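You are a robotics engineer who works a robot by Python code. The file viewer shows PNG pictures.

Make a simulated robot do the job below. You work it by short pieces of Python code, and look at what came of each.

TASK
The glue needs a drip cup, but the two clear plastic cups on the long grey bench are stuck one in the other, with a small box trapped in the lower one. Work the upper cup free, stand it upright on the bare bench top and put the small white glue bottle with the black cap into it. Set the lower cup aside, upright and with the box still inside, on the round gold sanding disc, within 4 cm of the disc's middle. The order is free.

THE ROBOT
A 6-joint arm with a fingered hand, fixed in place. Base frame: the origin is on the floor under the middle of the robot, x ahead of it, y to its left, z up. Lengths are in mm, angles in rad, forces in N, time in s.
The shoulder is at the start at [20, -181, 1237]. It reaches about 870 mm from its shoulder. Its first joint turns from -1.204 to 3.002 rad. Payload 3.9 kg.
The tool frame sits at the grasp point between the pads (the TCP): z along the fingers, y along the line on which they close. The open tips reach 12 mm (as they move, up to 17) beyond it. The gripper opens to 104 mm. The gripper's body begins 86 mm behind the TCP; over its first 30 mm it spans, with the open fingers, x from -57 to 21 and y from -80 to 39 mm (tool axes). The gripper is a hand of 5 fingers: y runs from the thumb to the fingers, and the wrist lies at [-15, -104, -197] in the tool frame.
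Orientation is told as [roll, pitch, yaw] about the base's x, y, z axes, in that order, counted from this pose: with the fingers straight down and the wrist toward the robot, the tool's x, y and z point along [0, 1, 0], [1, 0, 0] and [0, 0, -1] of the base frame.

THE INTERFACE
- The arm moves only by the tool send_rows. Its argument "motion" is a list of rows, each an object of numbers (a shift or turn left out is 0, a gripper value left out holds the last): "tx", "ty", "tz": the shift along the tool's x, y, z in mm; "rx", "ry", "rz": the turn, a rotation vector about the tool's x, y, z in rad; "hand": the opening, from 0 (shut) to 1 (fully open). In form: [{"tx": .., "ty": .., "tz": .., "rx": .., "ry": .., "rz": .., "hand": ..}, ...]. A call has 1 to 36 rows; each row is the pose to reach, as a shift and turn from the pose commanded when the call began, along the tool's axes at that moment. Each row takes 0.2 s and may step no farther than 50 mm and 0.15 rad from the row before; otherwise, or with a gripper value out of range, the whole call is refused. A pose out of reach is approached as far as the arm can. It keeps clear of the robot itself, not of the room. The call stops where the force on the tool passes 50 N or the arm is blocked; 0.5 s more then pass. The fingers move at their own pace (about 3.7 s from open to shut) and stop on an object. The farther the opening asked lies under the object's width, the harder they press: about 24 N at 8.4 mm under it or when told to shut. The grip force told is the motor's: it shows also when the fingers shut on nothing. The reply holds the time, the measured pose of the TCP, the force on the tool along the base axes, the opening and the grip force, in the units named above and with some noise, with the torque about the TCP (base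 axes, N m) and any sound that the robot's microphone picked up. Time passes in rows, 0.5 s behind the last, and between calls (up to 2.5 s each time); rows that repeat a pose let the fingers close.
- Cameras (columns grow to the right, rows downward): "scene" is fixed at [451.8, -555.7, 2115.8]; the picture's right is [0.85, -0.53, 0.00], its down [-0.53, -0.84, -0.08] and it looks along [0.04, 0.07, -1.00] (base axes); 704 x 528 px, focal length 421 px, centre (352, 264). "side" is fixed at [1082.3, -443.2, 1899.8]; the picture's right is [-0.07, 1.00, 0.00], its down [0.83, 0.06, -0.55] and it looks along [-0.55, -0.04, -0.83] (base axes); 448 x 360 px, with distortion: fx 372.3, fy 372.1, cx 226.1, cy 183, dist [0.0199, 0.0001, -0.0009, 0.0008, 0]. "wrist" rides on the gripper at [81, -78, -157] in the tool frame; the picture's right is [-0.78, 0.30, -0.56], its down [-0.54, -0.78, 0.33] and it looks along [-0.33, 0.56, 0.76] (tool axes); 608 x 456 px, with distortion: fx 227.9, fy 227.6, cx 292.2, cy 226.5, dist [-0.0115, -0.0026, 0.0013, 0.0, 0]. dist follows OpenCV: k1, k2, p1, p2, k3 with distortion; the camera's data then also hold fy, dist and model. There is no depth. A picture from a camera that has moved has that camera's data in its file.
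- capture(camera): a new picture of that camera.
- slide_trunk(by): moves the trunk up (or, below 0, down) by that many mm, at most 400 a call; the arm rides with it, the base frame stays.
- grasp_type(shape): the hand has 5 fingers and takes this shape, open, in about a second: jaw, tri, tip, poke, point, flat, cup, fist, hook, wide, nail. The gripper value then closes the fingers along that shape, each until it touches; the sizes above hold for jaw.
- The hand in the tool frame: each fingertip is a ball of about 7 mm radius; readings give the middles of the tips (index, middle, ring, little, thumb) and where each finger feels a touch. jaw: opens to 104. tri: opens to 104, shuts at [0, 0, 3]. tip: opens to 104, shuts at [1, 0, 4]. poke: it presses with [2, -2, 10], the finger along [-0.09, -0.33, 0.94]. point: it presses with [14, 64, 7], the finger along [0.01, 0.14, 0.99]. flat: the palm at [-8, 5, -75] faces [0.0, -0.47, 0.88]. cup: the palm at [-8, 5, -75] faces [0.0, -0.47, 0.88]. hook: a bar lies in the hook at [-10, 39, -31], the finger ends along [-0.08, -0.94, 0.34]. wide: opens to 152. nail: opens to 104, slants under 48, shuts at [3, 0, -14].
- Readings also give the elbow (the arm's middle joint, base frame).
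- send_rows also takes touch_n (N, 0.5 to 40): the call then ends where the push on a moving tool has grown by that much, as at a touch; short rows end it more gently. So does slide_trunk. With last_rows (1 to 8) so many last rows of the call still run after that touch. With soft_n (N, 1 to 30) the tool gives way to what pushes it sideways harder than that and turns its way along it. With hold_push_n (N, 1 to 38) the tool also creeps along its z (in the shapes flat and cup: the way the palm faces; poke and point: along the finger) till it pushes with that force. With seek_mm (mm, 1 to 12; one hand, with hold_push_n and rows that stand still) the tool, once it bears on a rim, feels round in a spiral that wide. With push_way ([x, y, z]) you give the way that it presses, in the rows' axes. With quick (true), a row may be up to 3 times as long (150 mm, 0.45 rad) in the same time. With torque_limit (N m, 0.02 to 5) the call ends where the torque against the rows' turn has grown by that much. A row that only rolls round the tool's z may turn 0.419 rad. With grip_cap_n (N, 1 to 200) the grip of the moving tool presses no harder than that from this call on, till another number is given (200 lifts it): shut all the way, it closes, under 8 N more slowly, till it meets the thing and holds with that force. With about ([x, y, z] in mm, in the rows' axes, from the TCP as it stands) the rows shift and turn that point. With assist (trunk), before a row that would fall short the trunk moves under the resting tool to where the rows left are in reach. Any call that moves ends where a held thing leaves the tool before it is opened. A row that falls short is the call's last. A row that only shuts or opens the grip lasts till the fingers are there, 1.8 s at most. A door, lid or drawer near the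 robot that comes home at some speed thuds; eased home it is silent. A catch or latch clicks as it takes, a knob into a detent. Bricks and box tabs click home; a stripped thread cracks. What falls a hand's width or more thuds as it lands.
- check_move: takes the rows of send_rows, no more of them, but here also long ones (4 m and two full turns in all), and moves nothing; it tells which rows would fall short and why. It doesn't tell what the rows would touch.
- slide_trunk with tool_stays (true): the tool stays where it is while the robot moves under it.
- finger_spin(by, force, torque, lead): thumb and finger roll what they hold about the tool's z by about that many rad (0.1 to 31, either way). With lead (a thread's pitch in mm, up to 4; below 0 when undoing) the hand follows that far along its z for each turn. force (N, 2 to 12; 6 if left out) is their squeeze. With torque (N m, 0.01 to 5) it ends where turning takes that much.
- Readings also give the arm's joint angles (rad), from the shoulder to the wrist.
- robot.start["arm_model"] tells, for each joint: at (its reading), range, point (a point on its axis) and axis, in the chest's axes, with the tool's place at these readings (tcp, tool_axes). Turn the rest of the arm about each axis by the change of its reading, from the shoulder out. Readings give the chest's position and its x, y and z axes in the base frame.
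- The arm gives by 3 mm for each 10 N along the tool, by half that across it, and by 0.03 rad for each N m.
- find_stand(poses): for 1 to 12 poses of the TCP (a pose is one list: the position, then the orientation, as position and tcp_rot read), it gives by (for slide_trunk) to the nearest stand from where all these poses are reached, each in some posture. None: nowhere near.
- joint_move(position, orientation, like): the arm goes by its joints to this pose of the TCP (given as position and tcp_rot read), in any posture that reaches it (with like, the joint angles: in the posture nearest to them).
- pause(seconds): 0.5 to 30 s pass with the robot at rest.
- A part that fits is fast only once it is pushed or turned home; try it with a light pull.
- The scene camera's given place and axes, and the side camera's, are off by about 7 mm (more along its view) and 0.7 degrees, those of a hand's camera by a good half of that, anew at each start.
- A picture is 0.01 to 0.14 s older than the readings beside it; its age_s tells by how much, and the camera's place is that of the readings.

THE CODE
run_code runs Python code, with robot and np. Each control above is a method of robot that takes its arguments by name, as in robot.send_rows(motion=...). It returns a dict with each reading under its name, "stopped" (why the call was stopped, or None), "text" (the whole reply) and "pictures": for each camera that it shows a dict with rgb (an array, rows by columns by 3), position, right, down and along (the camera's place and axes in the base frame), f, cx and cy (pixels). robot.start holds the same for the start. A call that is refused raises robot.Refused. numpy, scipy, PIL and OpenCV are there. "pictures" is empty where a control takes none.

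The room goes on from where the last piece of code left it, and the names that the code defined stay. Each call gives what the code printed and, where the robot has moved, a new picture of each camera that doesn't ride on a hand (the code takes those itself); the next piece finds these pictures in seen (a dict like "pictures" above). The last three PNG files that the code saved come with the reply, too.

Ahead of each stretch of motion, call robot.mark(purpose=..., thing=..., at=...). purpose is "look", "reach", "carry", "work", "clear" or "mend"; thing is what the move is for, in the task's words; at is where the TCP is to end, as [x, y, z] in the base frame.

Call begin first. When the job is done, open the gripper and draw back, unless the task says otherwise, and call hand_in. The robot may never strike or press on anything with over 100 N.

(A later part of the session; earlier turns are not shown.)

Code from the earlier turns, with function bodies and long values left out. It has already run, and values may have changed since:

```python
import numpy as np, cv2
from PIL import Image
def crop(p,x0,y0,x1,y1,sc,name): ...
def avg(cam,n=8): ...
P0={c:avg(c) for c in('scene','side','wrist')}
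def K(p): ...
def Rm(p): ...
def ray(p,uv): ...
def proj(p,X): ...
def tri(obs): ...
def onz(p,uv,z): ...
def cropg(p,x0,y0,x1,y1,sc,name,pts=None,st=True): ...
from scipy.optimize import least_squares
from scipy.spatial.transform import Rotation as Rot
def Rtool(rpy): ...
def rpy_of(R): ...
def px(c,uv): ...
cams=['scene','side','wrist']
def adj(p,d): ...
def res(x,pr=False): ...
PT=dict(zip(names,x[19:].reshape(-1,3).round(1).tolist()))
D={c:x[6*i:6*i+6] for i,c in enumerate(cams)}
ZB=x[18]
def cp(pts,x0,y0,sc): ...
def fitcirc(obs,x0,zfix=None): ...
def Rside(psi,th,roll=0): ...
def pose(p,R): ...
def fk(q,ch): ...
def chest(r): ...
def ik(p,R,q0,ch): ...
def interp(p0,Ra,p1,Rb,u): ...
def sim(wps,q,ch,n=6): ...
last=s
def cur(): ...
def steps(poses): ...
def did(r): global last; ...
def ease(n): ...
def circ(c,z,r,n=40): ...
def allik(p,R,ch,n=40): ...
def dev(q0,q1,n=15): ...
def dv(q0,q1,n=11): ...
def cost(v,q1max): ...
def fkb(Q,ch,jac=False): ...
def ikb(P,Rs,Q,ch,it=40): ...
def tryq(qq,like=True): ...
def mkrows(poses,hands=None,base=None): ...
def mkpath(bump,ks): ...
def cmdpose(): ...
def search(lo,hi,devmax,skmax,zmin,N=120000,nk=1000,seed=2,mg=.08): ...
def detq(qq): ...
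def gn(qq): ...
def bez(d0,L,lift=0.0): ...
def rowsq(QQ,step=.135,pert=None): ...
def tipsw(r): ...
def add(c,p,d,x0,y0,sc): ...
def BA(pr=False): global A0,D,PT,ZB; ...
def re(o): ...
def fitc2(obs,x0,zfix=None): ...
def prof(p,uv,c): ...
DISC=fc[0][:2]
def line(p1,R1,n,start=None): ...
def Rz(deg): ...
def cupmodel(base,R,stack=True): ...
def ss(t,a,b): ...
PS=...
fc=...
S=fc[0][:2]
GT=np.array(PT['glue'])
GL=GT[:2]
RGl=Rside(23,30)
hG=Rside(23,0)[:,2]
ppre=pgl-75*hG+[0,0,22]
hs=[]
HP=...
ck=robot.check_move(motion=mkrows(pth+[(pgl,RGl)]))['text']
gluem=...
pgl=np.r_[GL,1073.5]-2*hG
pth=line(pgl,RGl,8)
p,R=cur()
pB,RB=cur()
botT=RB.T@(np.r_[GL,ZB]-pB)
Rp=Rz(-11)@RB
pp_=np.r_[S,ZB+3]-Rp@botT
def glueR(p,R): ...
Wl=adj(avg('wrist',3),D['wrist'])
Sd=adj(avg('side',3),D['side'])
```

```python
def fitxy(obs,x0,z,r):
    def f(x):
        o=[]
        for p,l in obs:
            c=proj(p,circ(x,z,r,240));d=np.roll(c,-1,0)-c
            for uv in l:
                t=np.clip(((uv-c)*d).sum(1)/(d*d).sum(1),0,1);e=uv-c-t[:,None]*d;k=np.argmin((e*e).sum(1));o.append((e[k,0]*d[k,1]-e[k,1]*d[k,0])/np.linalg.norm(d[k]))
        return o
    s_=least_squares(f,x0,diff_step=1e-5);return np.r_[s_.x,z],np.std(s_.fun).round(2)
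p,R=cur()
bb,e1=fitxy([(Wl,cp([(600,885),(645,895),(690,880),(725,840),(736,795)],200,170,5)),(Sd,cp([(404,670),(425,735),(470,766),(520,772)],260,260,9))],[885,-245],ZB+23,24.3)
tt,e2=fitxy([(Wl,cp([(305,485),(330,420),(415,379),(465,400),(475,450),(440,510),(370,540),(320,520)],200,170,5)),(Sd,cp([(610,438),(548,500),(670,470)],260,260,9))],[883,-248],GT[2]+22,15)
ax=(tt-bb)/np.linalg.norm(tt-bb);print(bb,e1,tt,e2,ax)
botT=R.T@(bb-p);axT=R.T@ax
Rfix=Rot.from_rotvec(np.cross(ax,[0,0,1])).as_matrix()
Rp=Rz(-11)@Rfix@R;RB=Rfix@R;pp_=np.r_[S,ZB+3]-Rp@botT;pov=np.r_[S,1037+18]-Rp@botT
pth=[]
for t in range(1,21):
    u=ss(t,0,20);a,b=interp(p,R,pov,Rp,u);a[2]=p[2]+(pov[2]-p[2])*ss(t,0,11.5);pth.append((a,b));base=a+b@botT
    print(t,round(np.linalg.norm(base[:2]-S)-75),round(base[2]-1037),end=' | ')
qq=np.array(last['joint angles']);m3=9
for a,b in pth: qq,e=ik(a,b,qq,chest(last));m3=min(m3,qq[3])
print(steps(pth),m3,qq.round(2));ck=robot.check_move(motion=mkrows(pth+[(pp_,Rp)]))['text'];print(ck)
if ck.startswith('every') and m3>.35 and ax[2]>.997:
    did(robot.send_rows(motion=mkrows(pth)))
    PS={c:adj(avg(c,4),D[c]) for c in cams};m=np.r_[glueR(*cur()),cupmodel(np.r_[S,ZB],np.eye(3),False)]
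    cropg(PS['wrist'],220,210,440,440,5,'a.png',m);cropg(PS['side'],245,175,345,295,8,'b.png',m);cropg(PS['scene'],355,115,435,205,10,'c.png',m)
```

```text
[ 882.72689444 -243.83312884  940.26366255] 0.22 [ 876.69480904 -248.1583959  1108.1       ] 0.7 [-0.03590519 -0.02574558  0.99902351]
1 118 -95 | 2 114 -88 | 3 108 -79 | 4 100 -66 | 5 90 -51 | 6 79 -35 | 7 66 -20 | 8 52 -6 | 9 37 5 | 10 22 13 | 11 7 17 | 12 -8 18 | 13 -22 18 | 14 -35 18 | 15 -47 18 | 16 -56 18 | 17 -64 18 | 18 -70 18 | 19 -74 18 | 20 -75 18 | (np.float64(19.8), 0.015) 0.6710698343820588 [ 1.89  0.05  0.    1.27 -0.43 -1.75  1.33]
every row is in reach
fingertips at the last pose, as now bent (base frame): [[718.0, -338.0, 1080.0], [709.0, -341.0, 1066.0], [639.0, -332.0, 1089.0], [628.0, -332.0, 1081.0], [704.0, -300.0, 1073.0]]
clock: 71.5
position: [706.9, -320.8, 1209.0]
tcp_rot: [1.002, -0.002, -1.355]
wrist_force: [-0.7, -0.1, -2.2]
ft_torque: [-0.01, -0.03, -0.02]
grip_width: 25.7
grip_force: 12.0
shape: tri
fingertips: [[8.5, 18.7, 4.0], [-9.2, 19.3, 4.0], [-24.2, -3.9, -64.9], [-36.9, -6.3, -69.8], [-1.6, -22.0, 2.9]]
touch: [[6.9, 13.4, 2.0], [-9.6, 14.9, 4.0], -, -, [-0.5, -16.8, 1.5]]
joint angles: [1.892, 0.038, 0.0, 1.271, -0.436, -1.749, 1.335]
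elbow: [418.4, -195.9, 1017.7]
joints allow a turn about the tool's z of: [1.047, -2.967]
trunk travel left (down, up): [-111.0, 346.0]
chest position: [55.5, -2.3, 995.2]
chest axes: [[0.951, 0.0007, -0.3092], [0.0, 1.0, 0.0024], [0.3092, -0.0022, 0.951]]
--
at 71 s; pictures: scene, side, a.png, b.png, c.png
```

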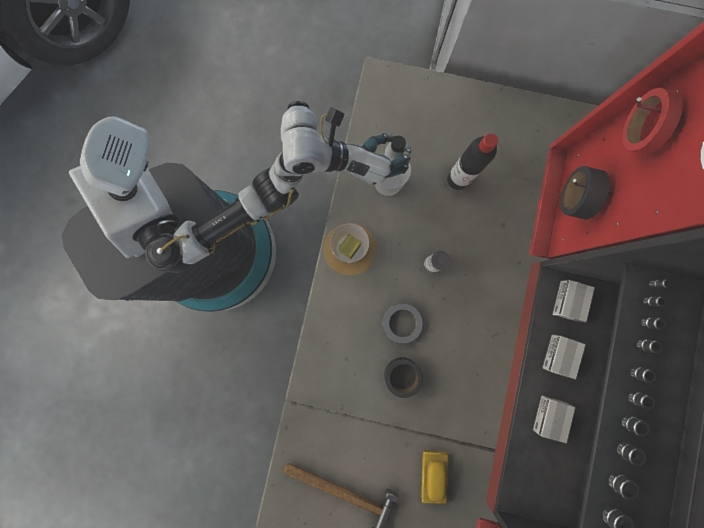

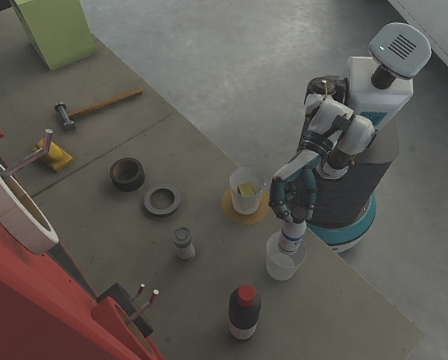

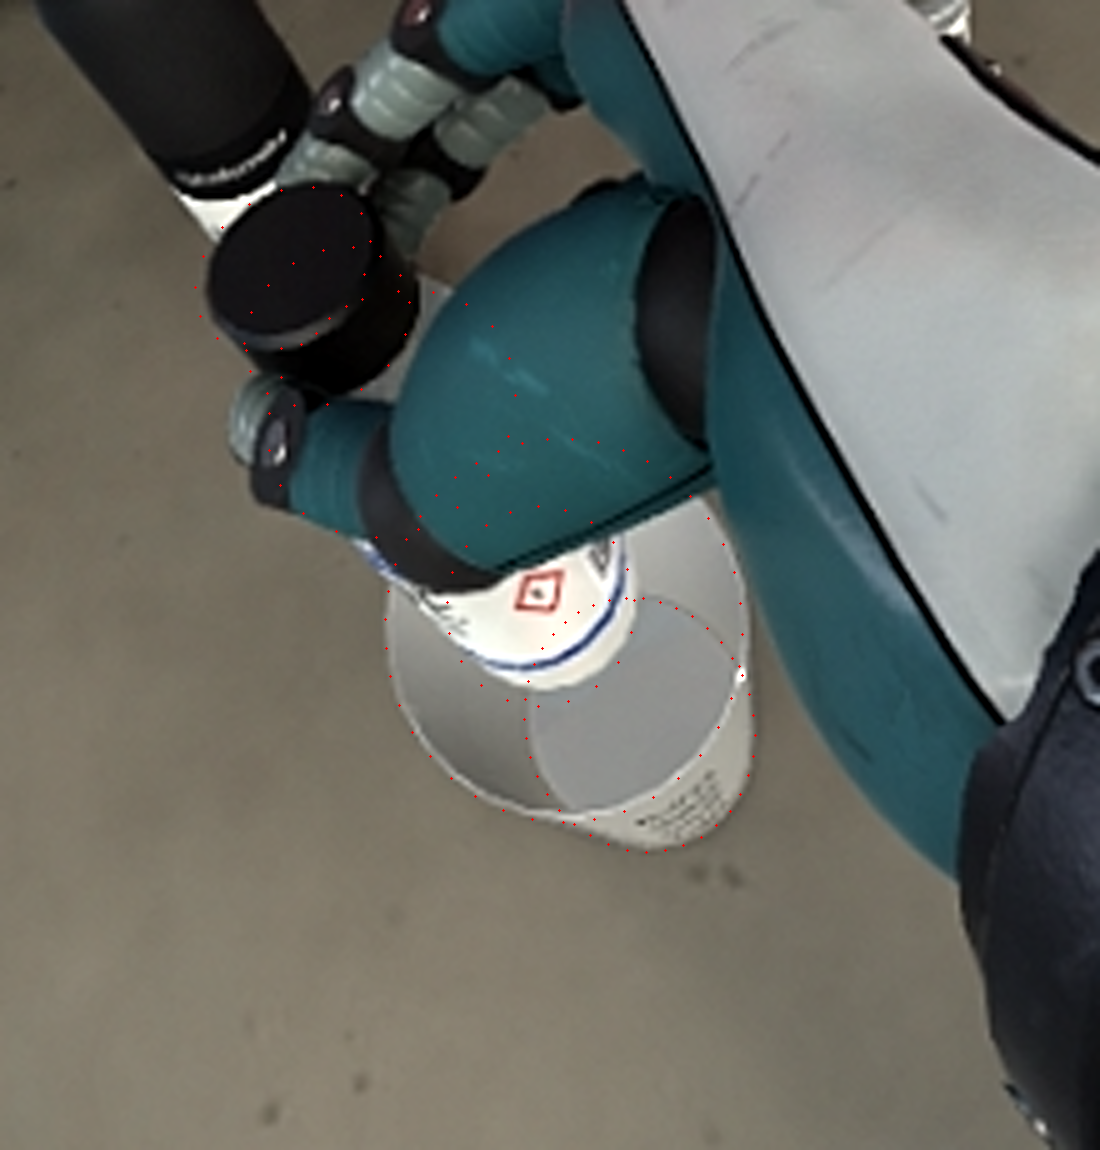

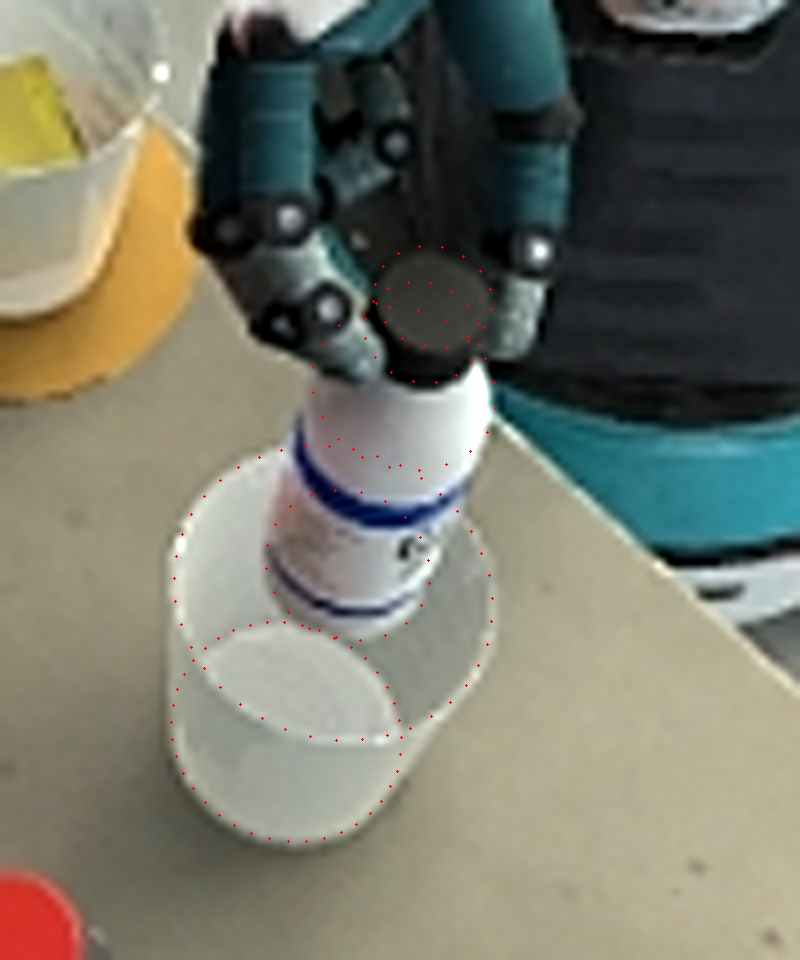

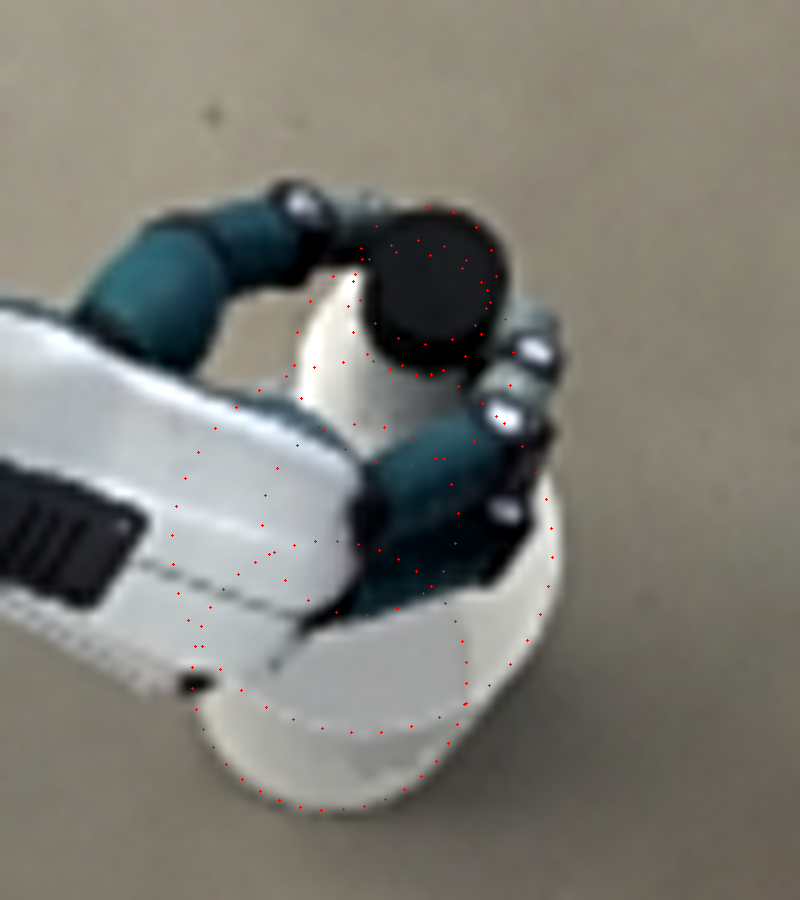

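```python
p,R=cur();base=p+R@botT;print(base)
did(robot.send_rows(motion=mkrows(line(p+[0,0,933-base[2]],R,10))))
p,R=cur();print(p+R@botT)
if last['stopped'] is None and last['wrist_force'][2]<-1:
    did(robot.send_rows(motion=mkrows([(p+[0,0,-d],R) for d in(3,6,8.3,10,11.4,12.7,14,15.2,16.4,17.6,18.8,20)]),touch_n=3))
    p,R=cur();print(p+R@botT)
PS={c:adj(avg(c,3),D[c]) for c in cams};m=np.r_[glueR(*cur()),cupmodel(np.r_[S,ZB],np.eye(3),False)]
cropg(PS['wrist'],220,180,440,410,5,'a.png',m);cropg(PS['side'],245,175,345,295,8,'b.png',m)
```

```text
[ 703.89527899 -317.68131425 1053.30544371]
clock: 74.4
position: [705.9, -323.3, 1088.5]
tcp_rot: [1.002, -0.002, -1.355]
wrist_force: [1.0, 0.1, -1.7]
ft_torque: [0.01, -0.01, -0.01]
grip_width: 25.0
grip_force: 12.5
shape: tri
fingertips: [[9.2, 17.9, 4.8], [-9.2, 19.3, 4.0], [-24.2, -3.9, -64.9], [-36.9, -6.3, -69.8], [-0.3, -21.7, 3.4]]
touch: [[8.1, 13.2, 2.8], [-9.7, 15.1, 4.3], -, -, [-1.2, -17.2, 2.4]]
joint angles: [1.534, 0.054, 0.0, 1.595, -0.414, -1.724, 1.361]
elbow: [409.0, -197.6, 899.6]
joints allow a turn about the tool's z of: [0.524, -3.316]
trunk travel left (down, up): [-111.0, 346.0]
chest position: [55.5, -2.4, 995.2]
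chest axes: [[0.951, 0.0007, -0.3091], [0.0, 1.0, 0.0024], [0.3091, -0.0023, 0.951]]
--
[ 702.89527899 -320.18131425  932.80544371]
clock: 76.4
position: [705.2, -322.5, 1078.9]
tcp_rot: [1.002, -0.004, -1.355]
wrist_force: [0.2, -0.4, 0.9]
ft_torque: [-0.04, 0.0, -0.02]
grip_width: 25.0
grip_force: 11.7
shape: tri
fingertips: [[9.2, 17.9, 4.8], [-9.2, 19.3, 4.0], [-24.2, -3.9, -64.9], [-36.9, -6.3, -69.8], [0.1, -23.2, 3.8]]
touch: [[8.0, 13.4, 2.8], [-10.0, 14.1, 4.2], -, -, [-0.5, -17.2, 1.9]]
joint angles: [1.503, 0.056, 0.0, 1.614, -0.412, -1.716, 1.367]
elbow: [407.4, -200.8, 890.3]
joints allow a turn about the tool's z of: [0.524, -3.316]
trunk travel left (down, up): [-111.0, 346.0]
chest position: [55.6, -1.5, 994.4]
chest axes: [[0.9512, 0.0007, -0.3086], [0.0, 1.0, 0.0021], [0.3086, -0.002, 0.9512]]
stopped in row 8: the force on the tool changed by as much as was asked; the commanded pose now lies on the row's line, as far along as the tool got
--
[ 702.26195683 -319.68548807  923.19837563]
at 76 s; pictures: scene, side, a.png, b.png
```

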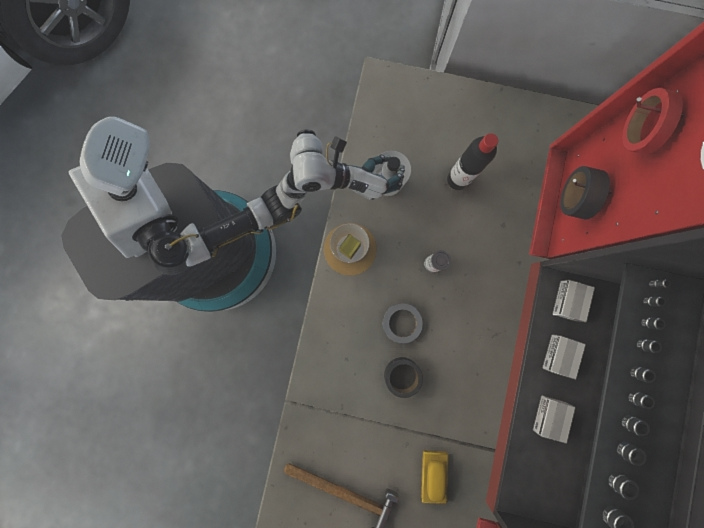

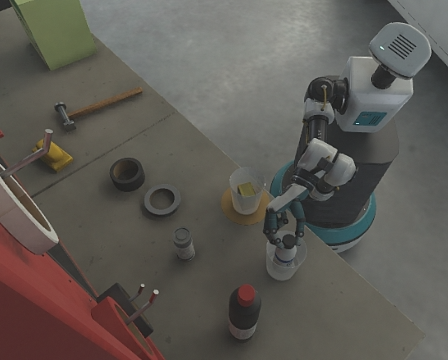

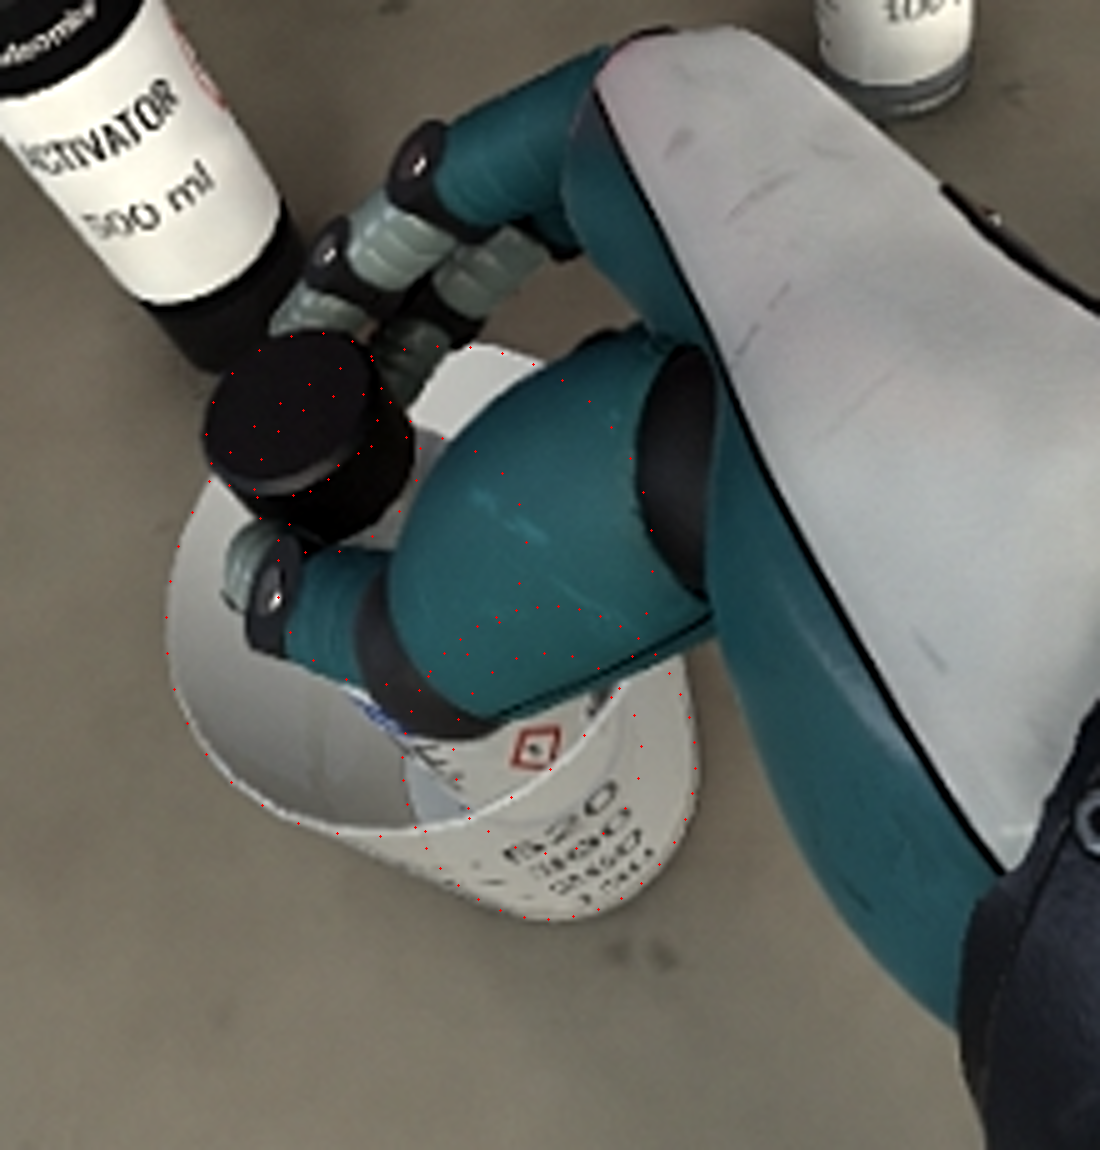

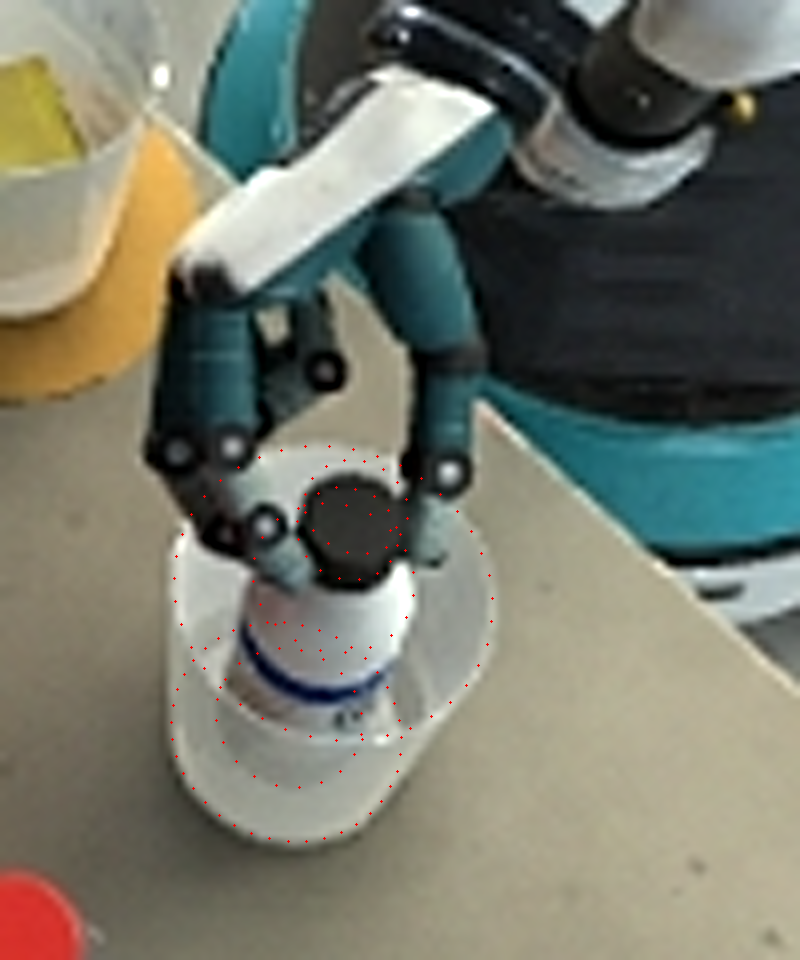

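```python
pe_=np.array([610.,-300,1200]);Re_=Rside(8,14)
robot.mark(purpose='clear',thing='small white glue bottle with the black cap',at=pe_.tolist())
did(robot.send_rows(motion=[{'hand':.58}]))
p,R=cur();pth=[]
for t in range(1,13):
    a,b=interp(p,R,pe_,Re_,ss(t,1,12));a[2]=p[2]+(pe_[2]-p[2])*ss(t,0,11);pth.append((a,b))
ck=robot.check_move(motion=mkrows(pth))['text'];print(steps(pth),ck)
if ck.startswith('every') and last['grip_width']>50:
    did(robot.send_rows(motion=mkrows(pth,hands=1.0)))
PS={c:adj(avg(c,5),D[c]) for c in cams}
m=np.r_[gluem(S,ZB+173),cupmodel(np.r_[S,ZB],np.eye(3),False),cupmodel(np.r_[DISC,ZB+1],np.eye(3),False),circ(DISC,ZB,74)]
cropg(PS['side'],200,150,340,300,7,'a.png',m);cropg(PS['wrist'],0,0,608,456,2,'b.png')
d=np.abs(PS['scene']['rgb']-P0['scene']['rgb']).max(2)
Image.fromarray(np.hstack([cropg(PS['scene'],260,50,620,528,2,None),cv2.resize(np.repeat((d[50:528,260:620]*5).clip(0,255)[...,None],3,2).astype(np.uint8),None,fx=2,fy=2)])).save('c.png')
```

```text
clock: 77.9
position: [705.4, -322.4, 1078.7]
tcp_rot: [1.002, -0.002, -1.355]
wrist_force: [0.4, -0.4, -0.2]
mean force: [-0.22, 0.02, 0.21]
ft_torque: [0.01, 0.01, 0.04]
grip_width: 60.7
grip_force: 0.1
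shape: tri
fingertips: [[9.5, 37.5, 3.1], [-9.3, 35.7, 4.0], [-25.6, -7.3, -55.9], [-36.7, -8.4, -63.6], [-0.2, -38.2, 3.0]]
joint angles: [1.503, 0.056, 0.0, 1.614, -0.412, -1.716, 1.368]
elbow: [407.4, -200.8, 890.3]
joints allow a turn about the tool's z of: [0.524, -3.316]
trunk travel left (down, up): [-111.0, 346.0]
chest position: [55.9, -1.6, 994.4]
chest axes: [[0.9511, 0.0007, -0.3088], [0.0, 1.0, 0.0022], [0.3088, -0.0021, 0.9511]]
--
(np.float64(21.8), 0.047) every row is in reach
fingertips at the last pose, as now bent (base frame): [[622.0, -335.0, 1208.0], [617.0, -336.0, 1190.0], [550.0, -301.0, 1189.0], [541.0, -301.0, 1180.0], [609.0, -261.0, 1199.0]]
clock: 80.7
position: [609.1, -299.7, 1201.2]
tcp_rot: [1.325, -0.003, -1.434]
wrist_force: [0.0, -0.7, 0.6]
ft_torque: [0.02, 0.02, 0.03]
grip_width: 96.3
grip_force: 0.1
shape: tri
fingertips: [[8.4, 58.0, 3.1], [-8.1, 59.3, 4.0], [-24.8, -7.1, -54.8], [-36.0, -8.8, -62.2], [-0.1, -59.4, 2.2]]
joint angles: [1.642, -0.056, 0.0, 1.869, -0.588, -1.805, 1.372]
elbow: [418.1, -162.8, 932.7]
joints allow a turn about the tool's z of: [0.349, -3.491]
trunk travel left (down, up): [-111.0, 346.0]
chest position: [55.6, -1.4, 994.4]
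chest axes: [[0.9512, 0.0006, -0.3085], [0.0, 1.0, 0.002], [0.3085, -0.0019, 0.9512]]
--
at 83 s; pictures: scene, side, a.png, b.png, c.png
```

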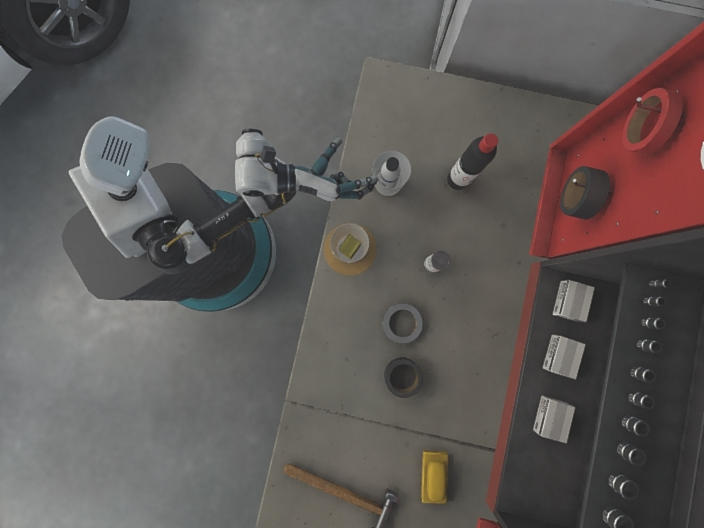

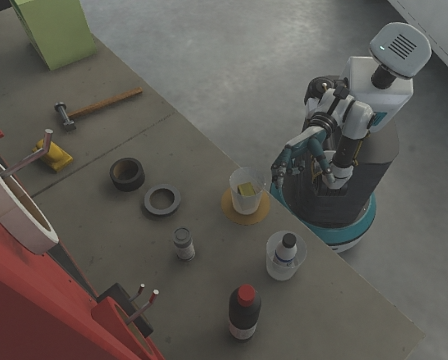

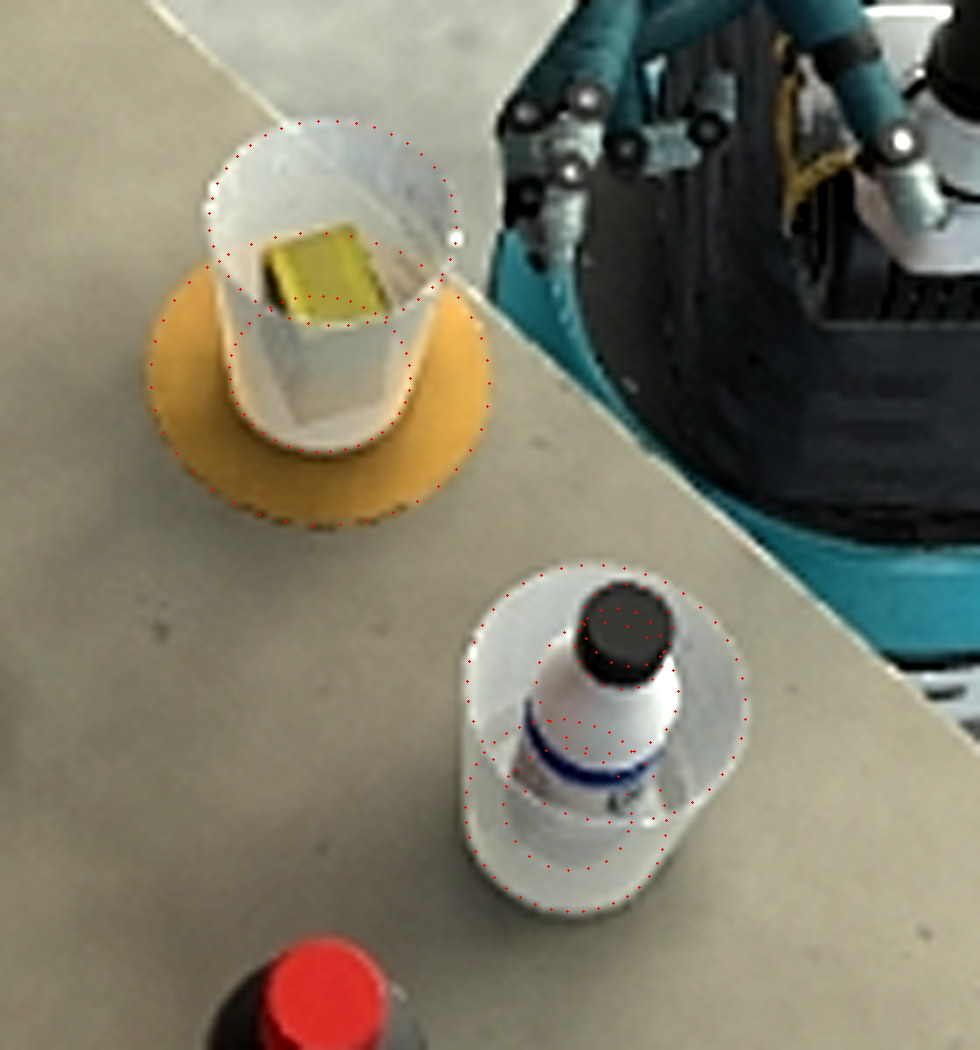

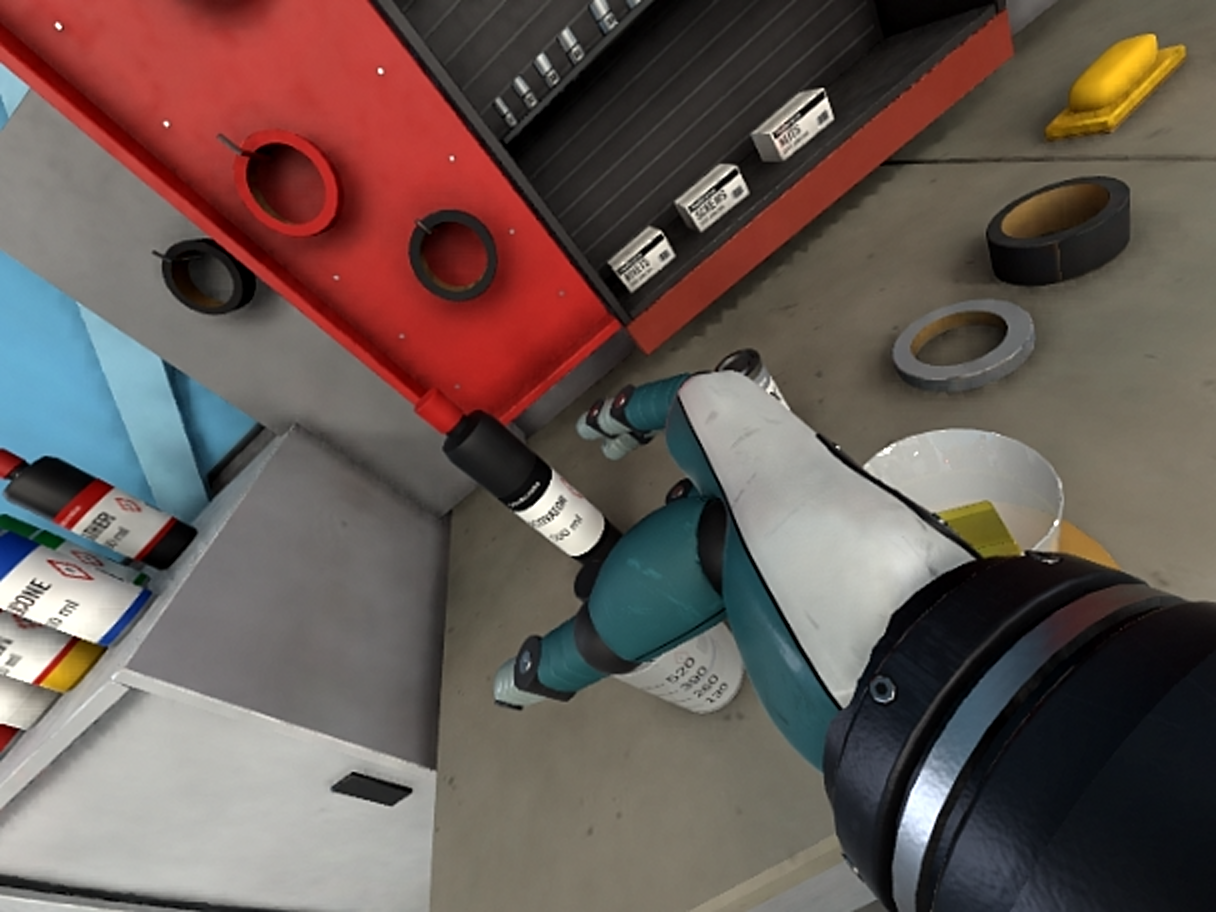

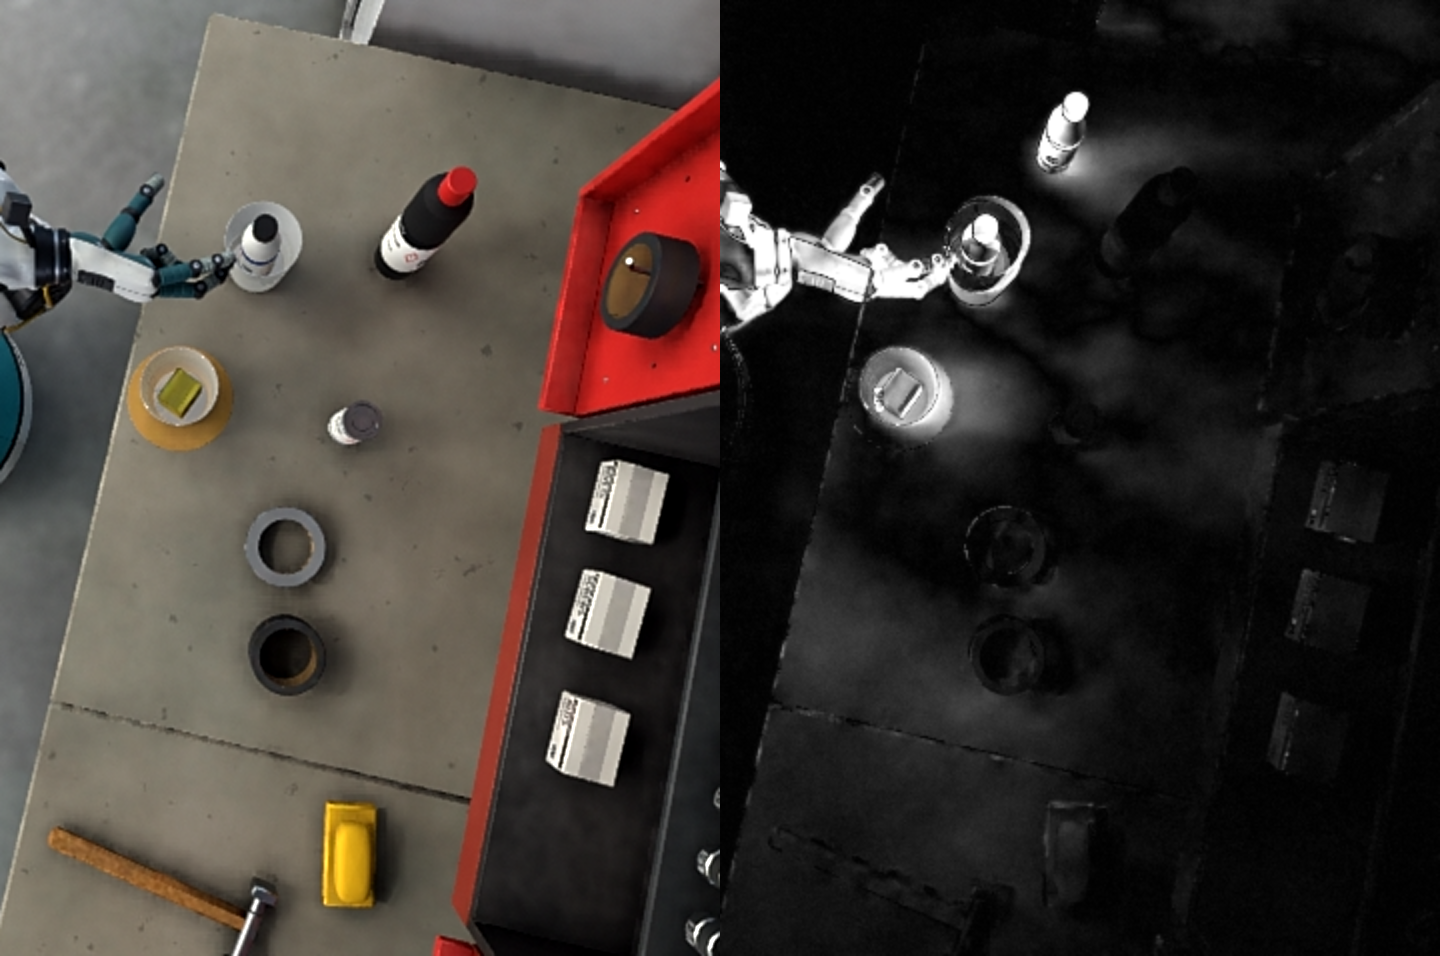

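Request:
hand_in()

```text
Handed in.
```

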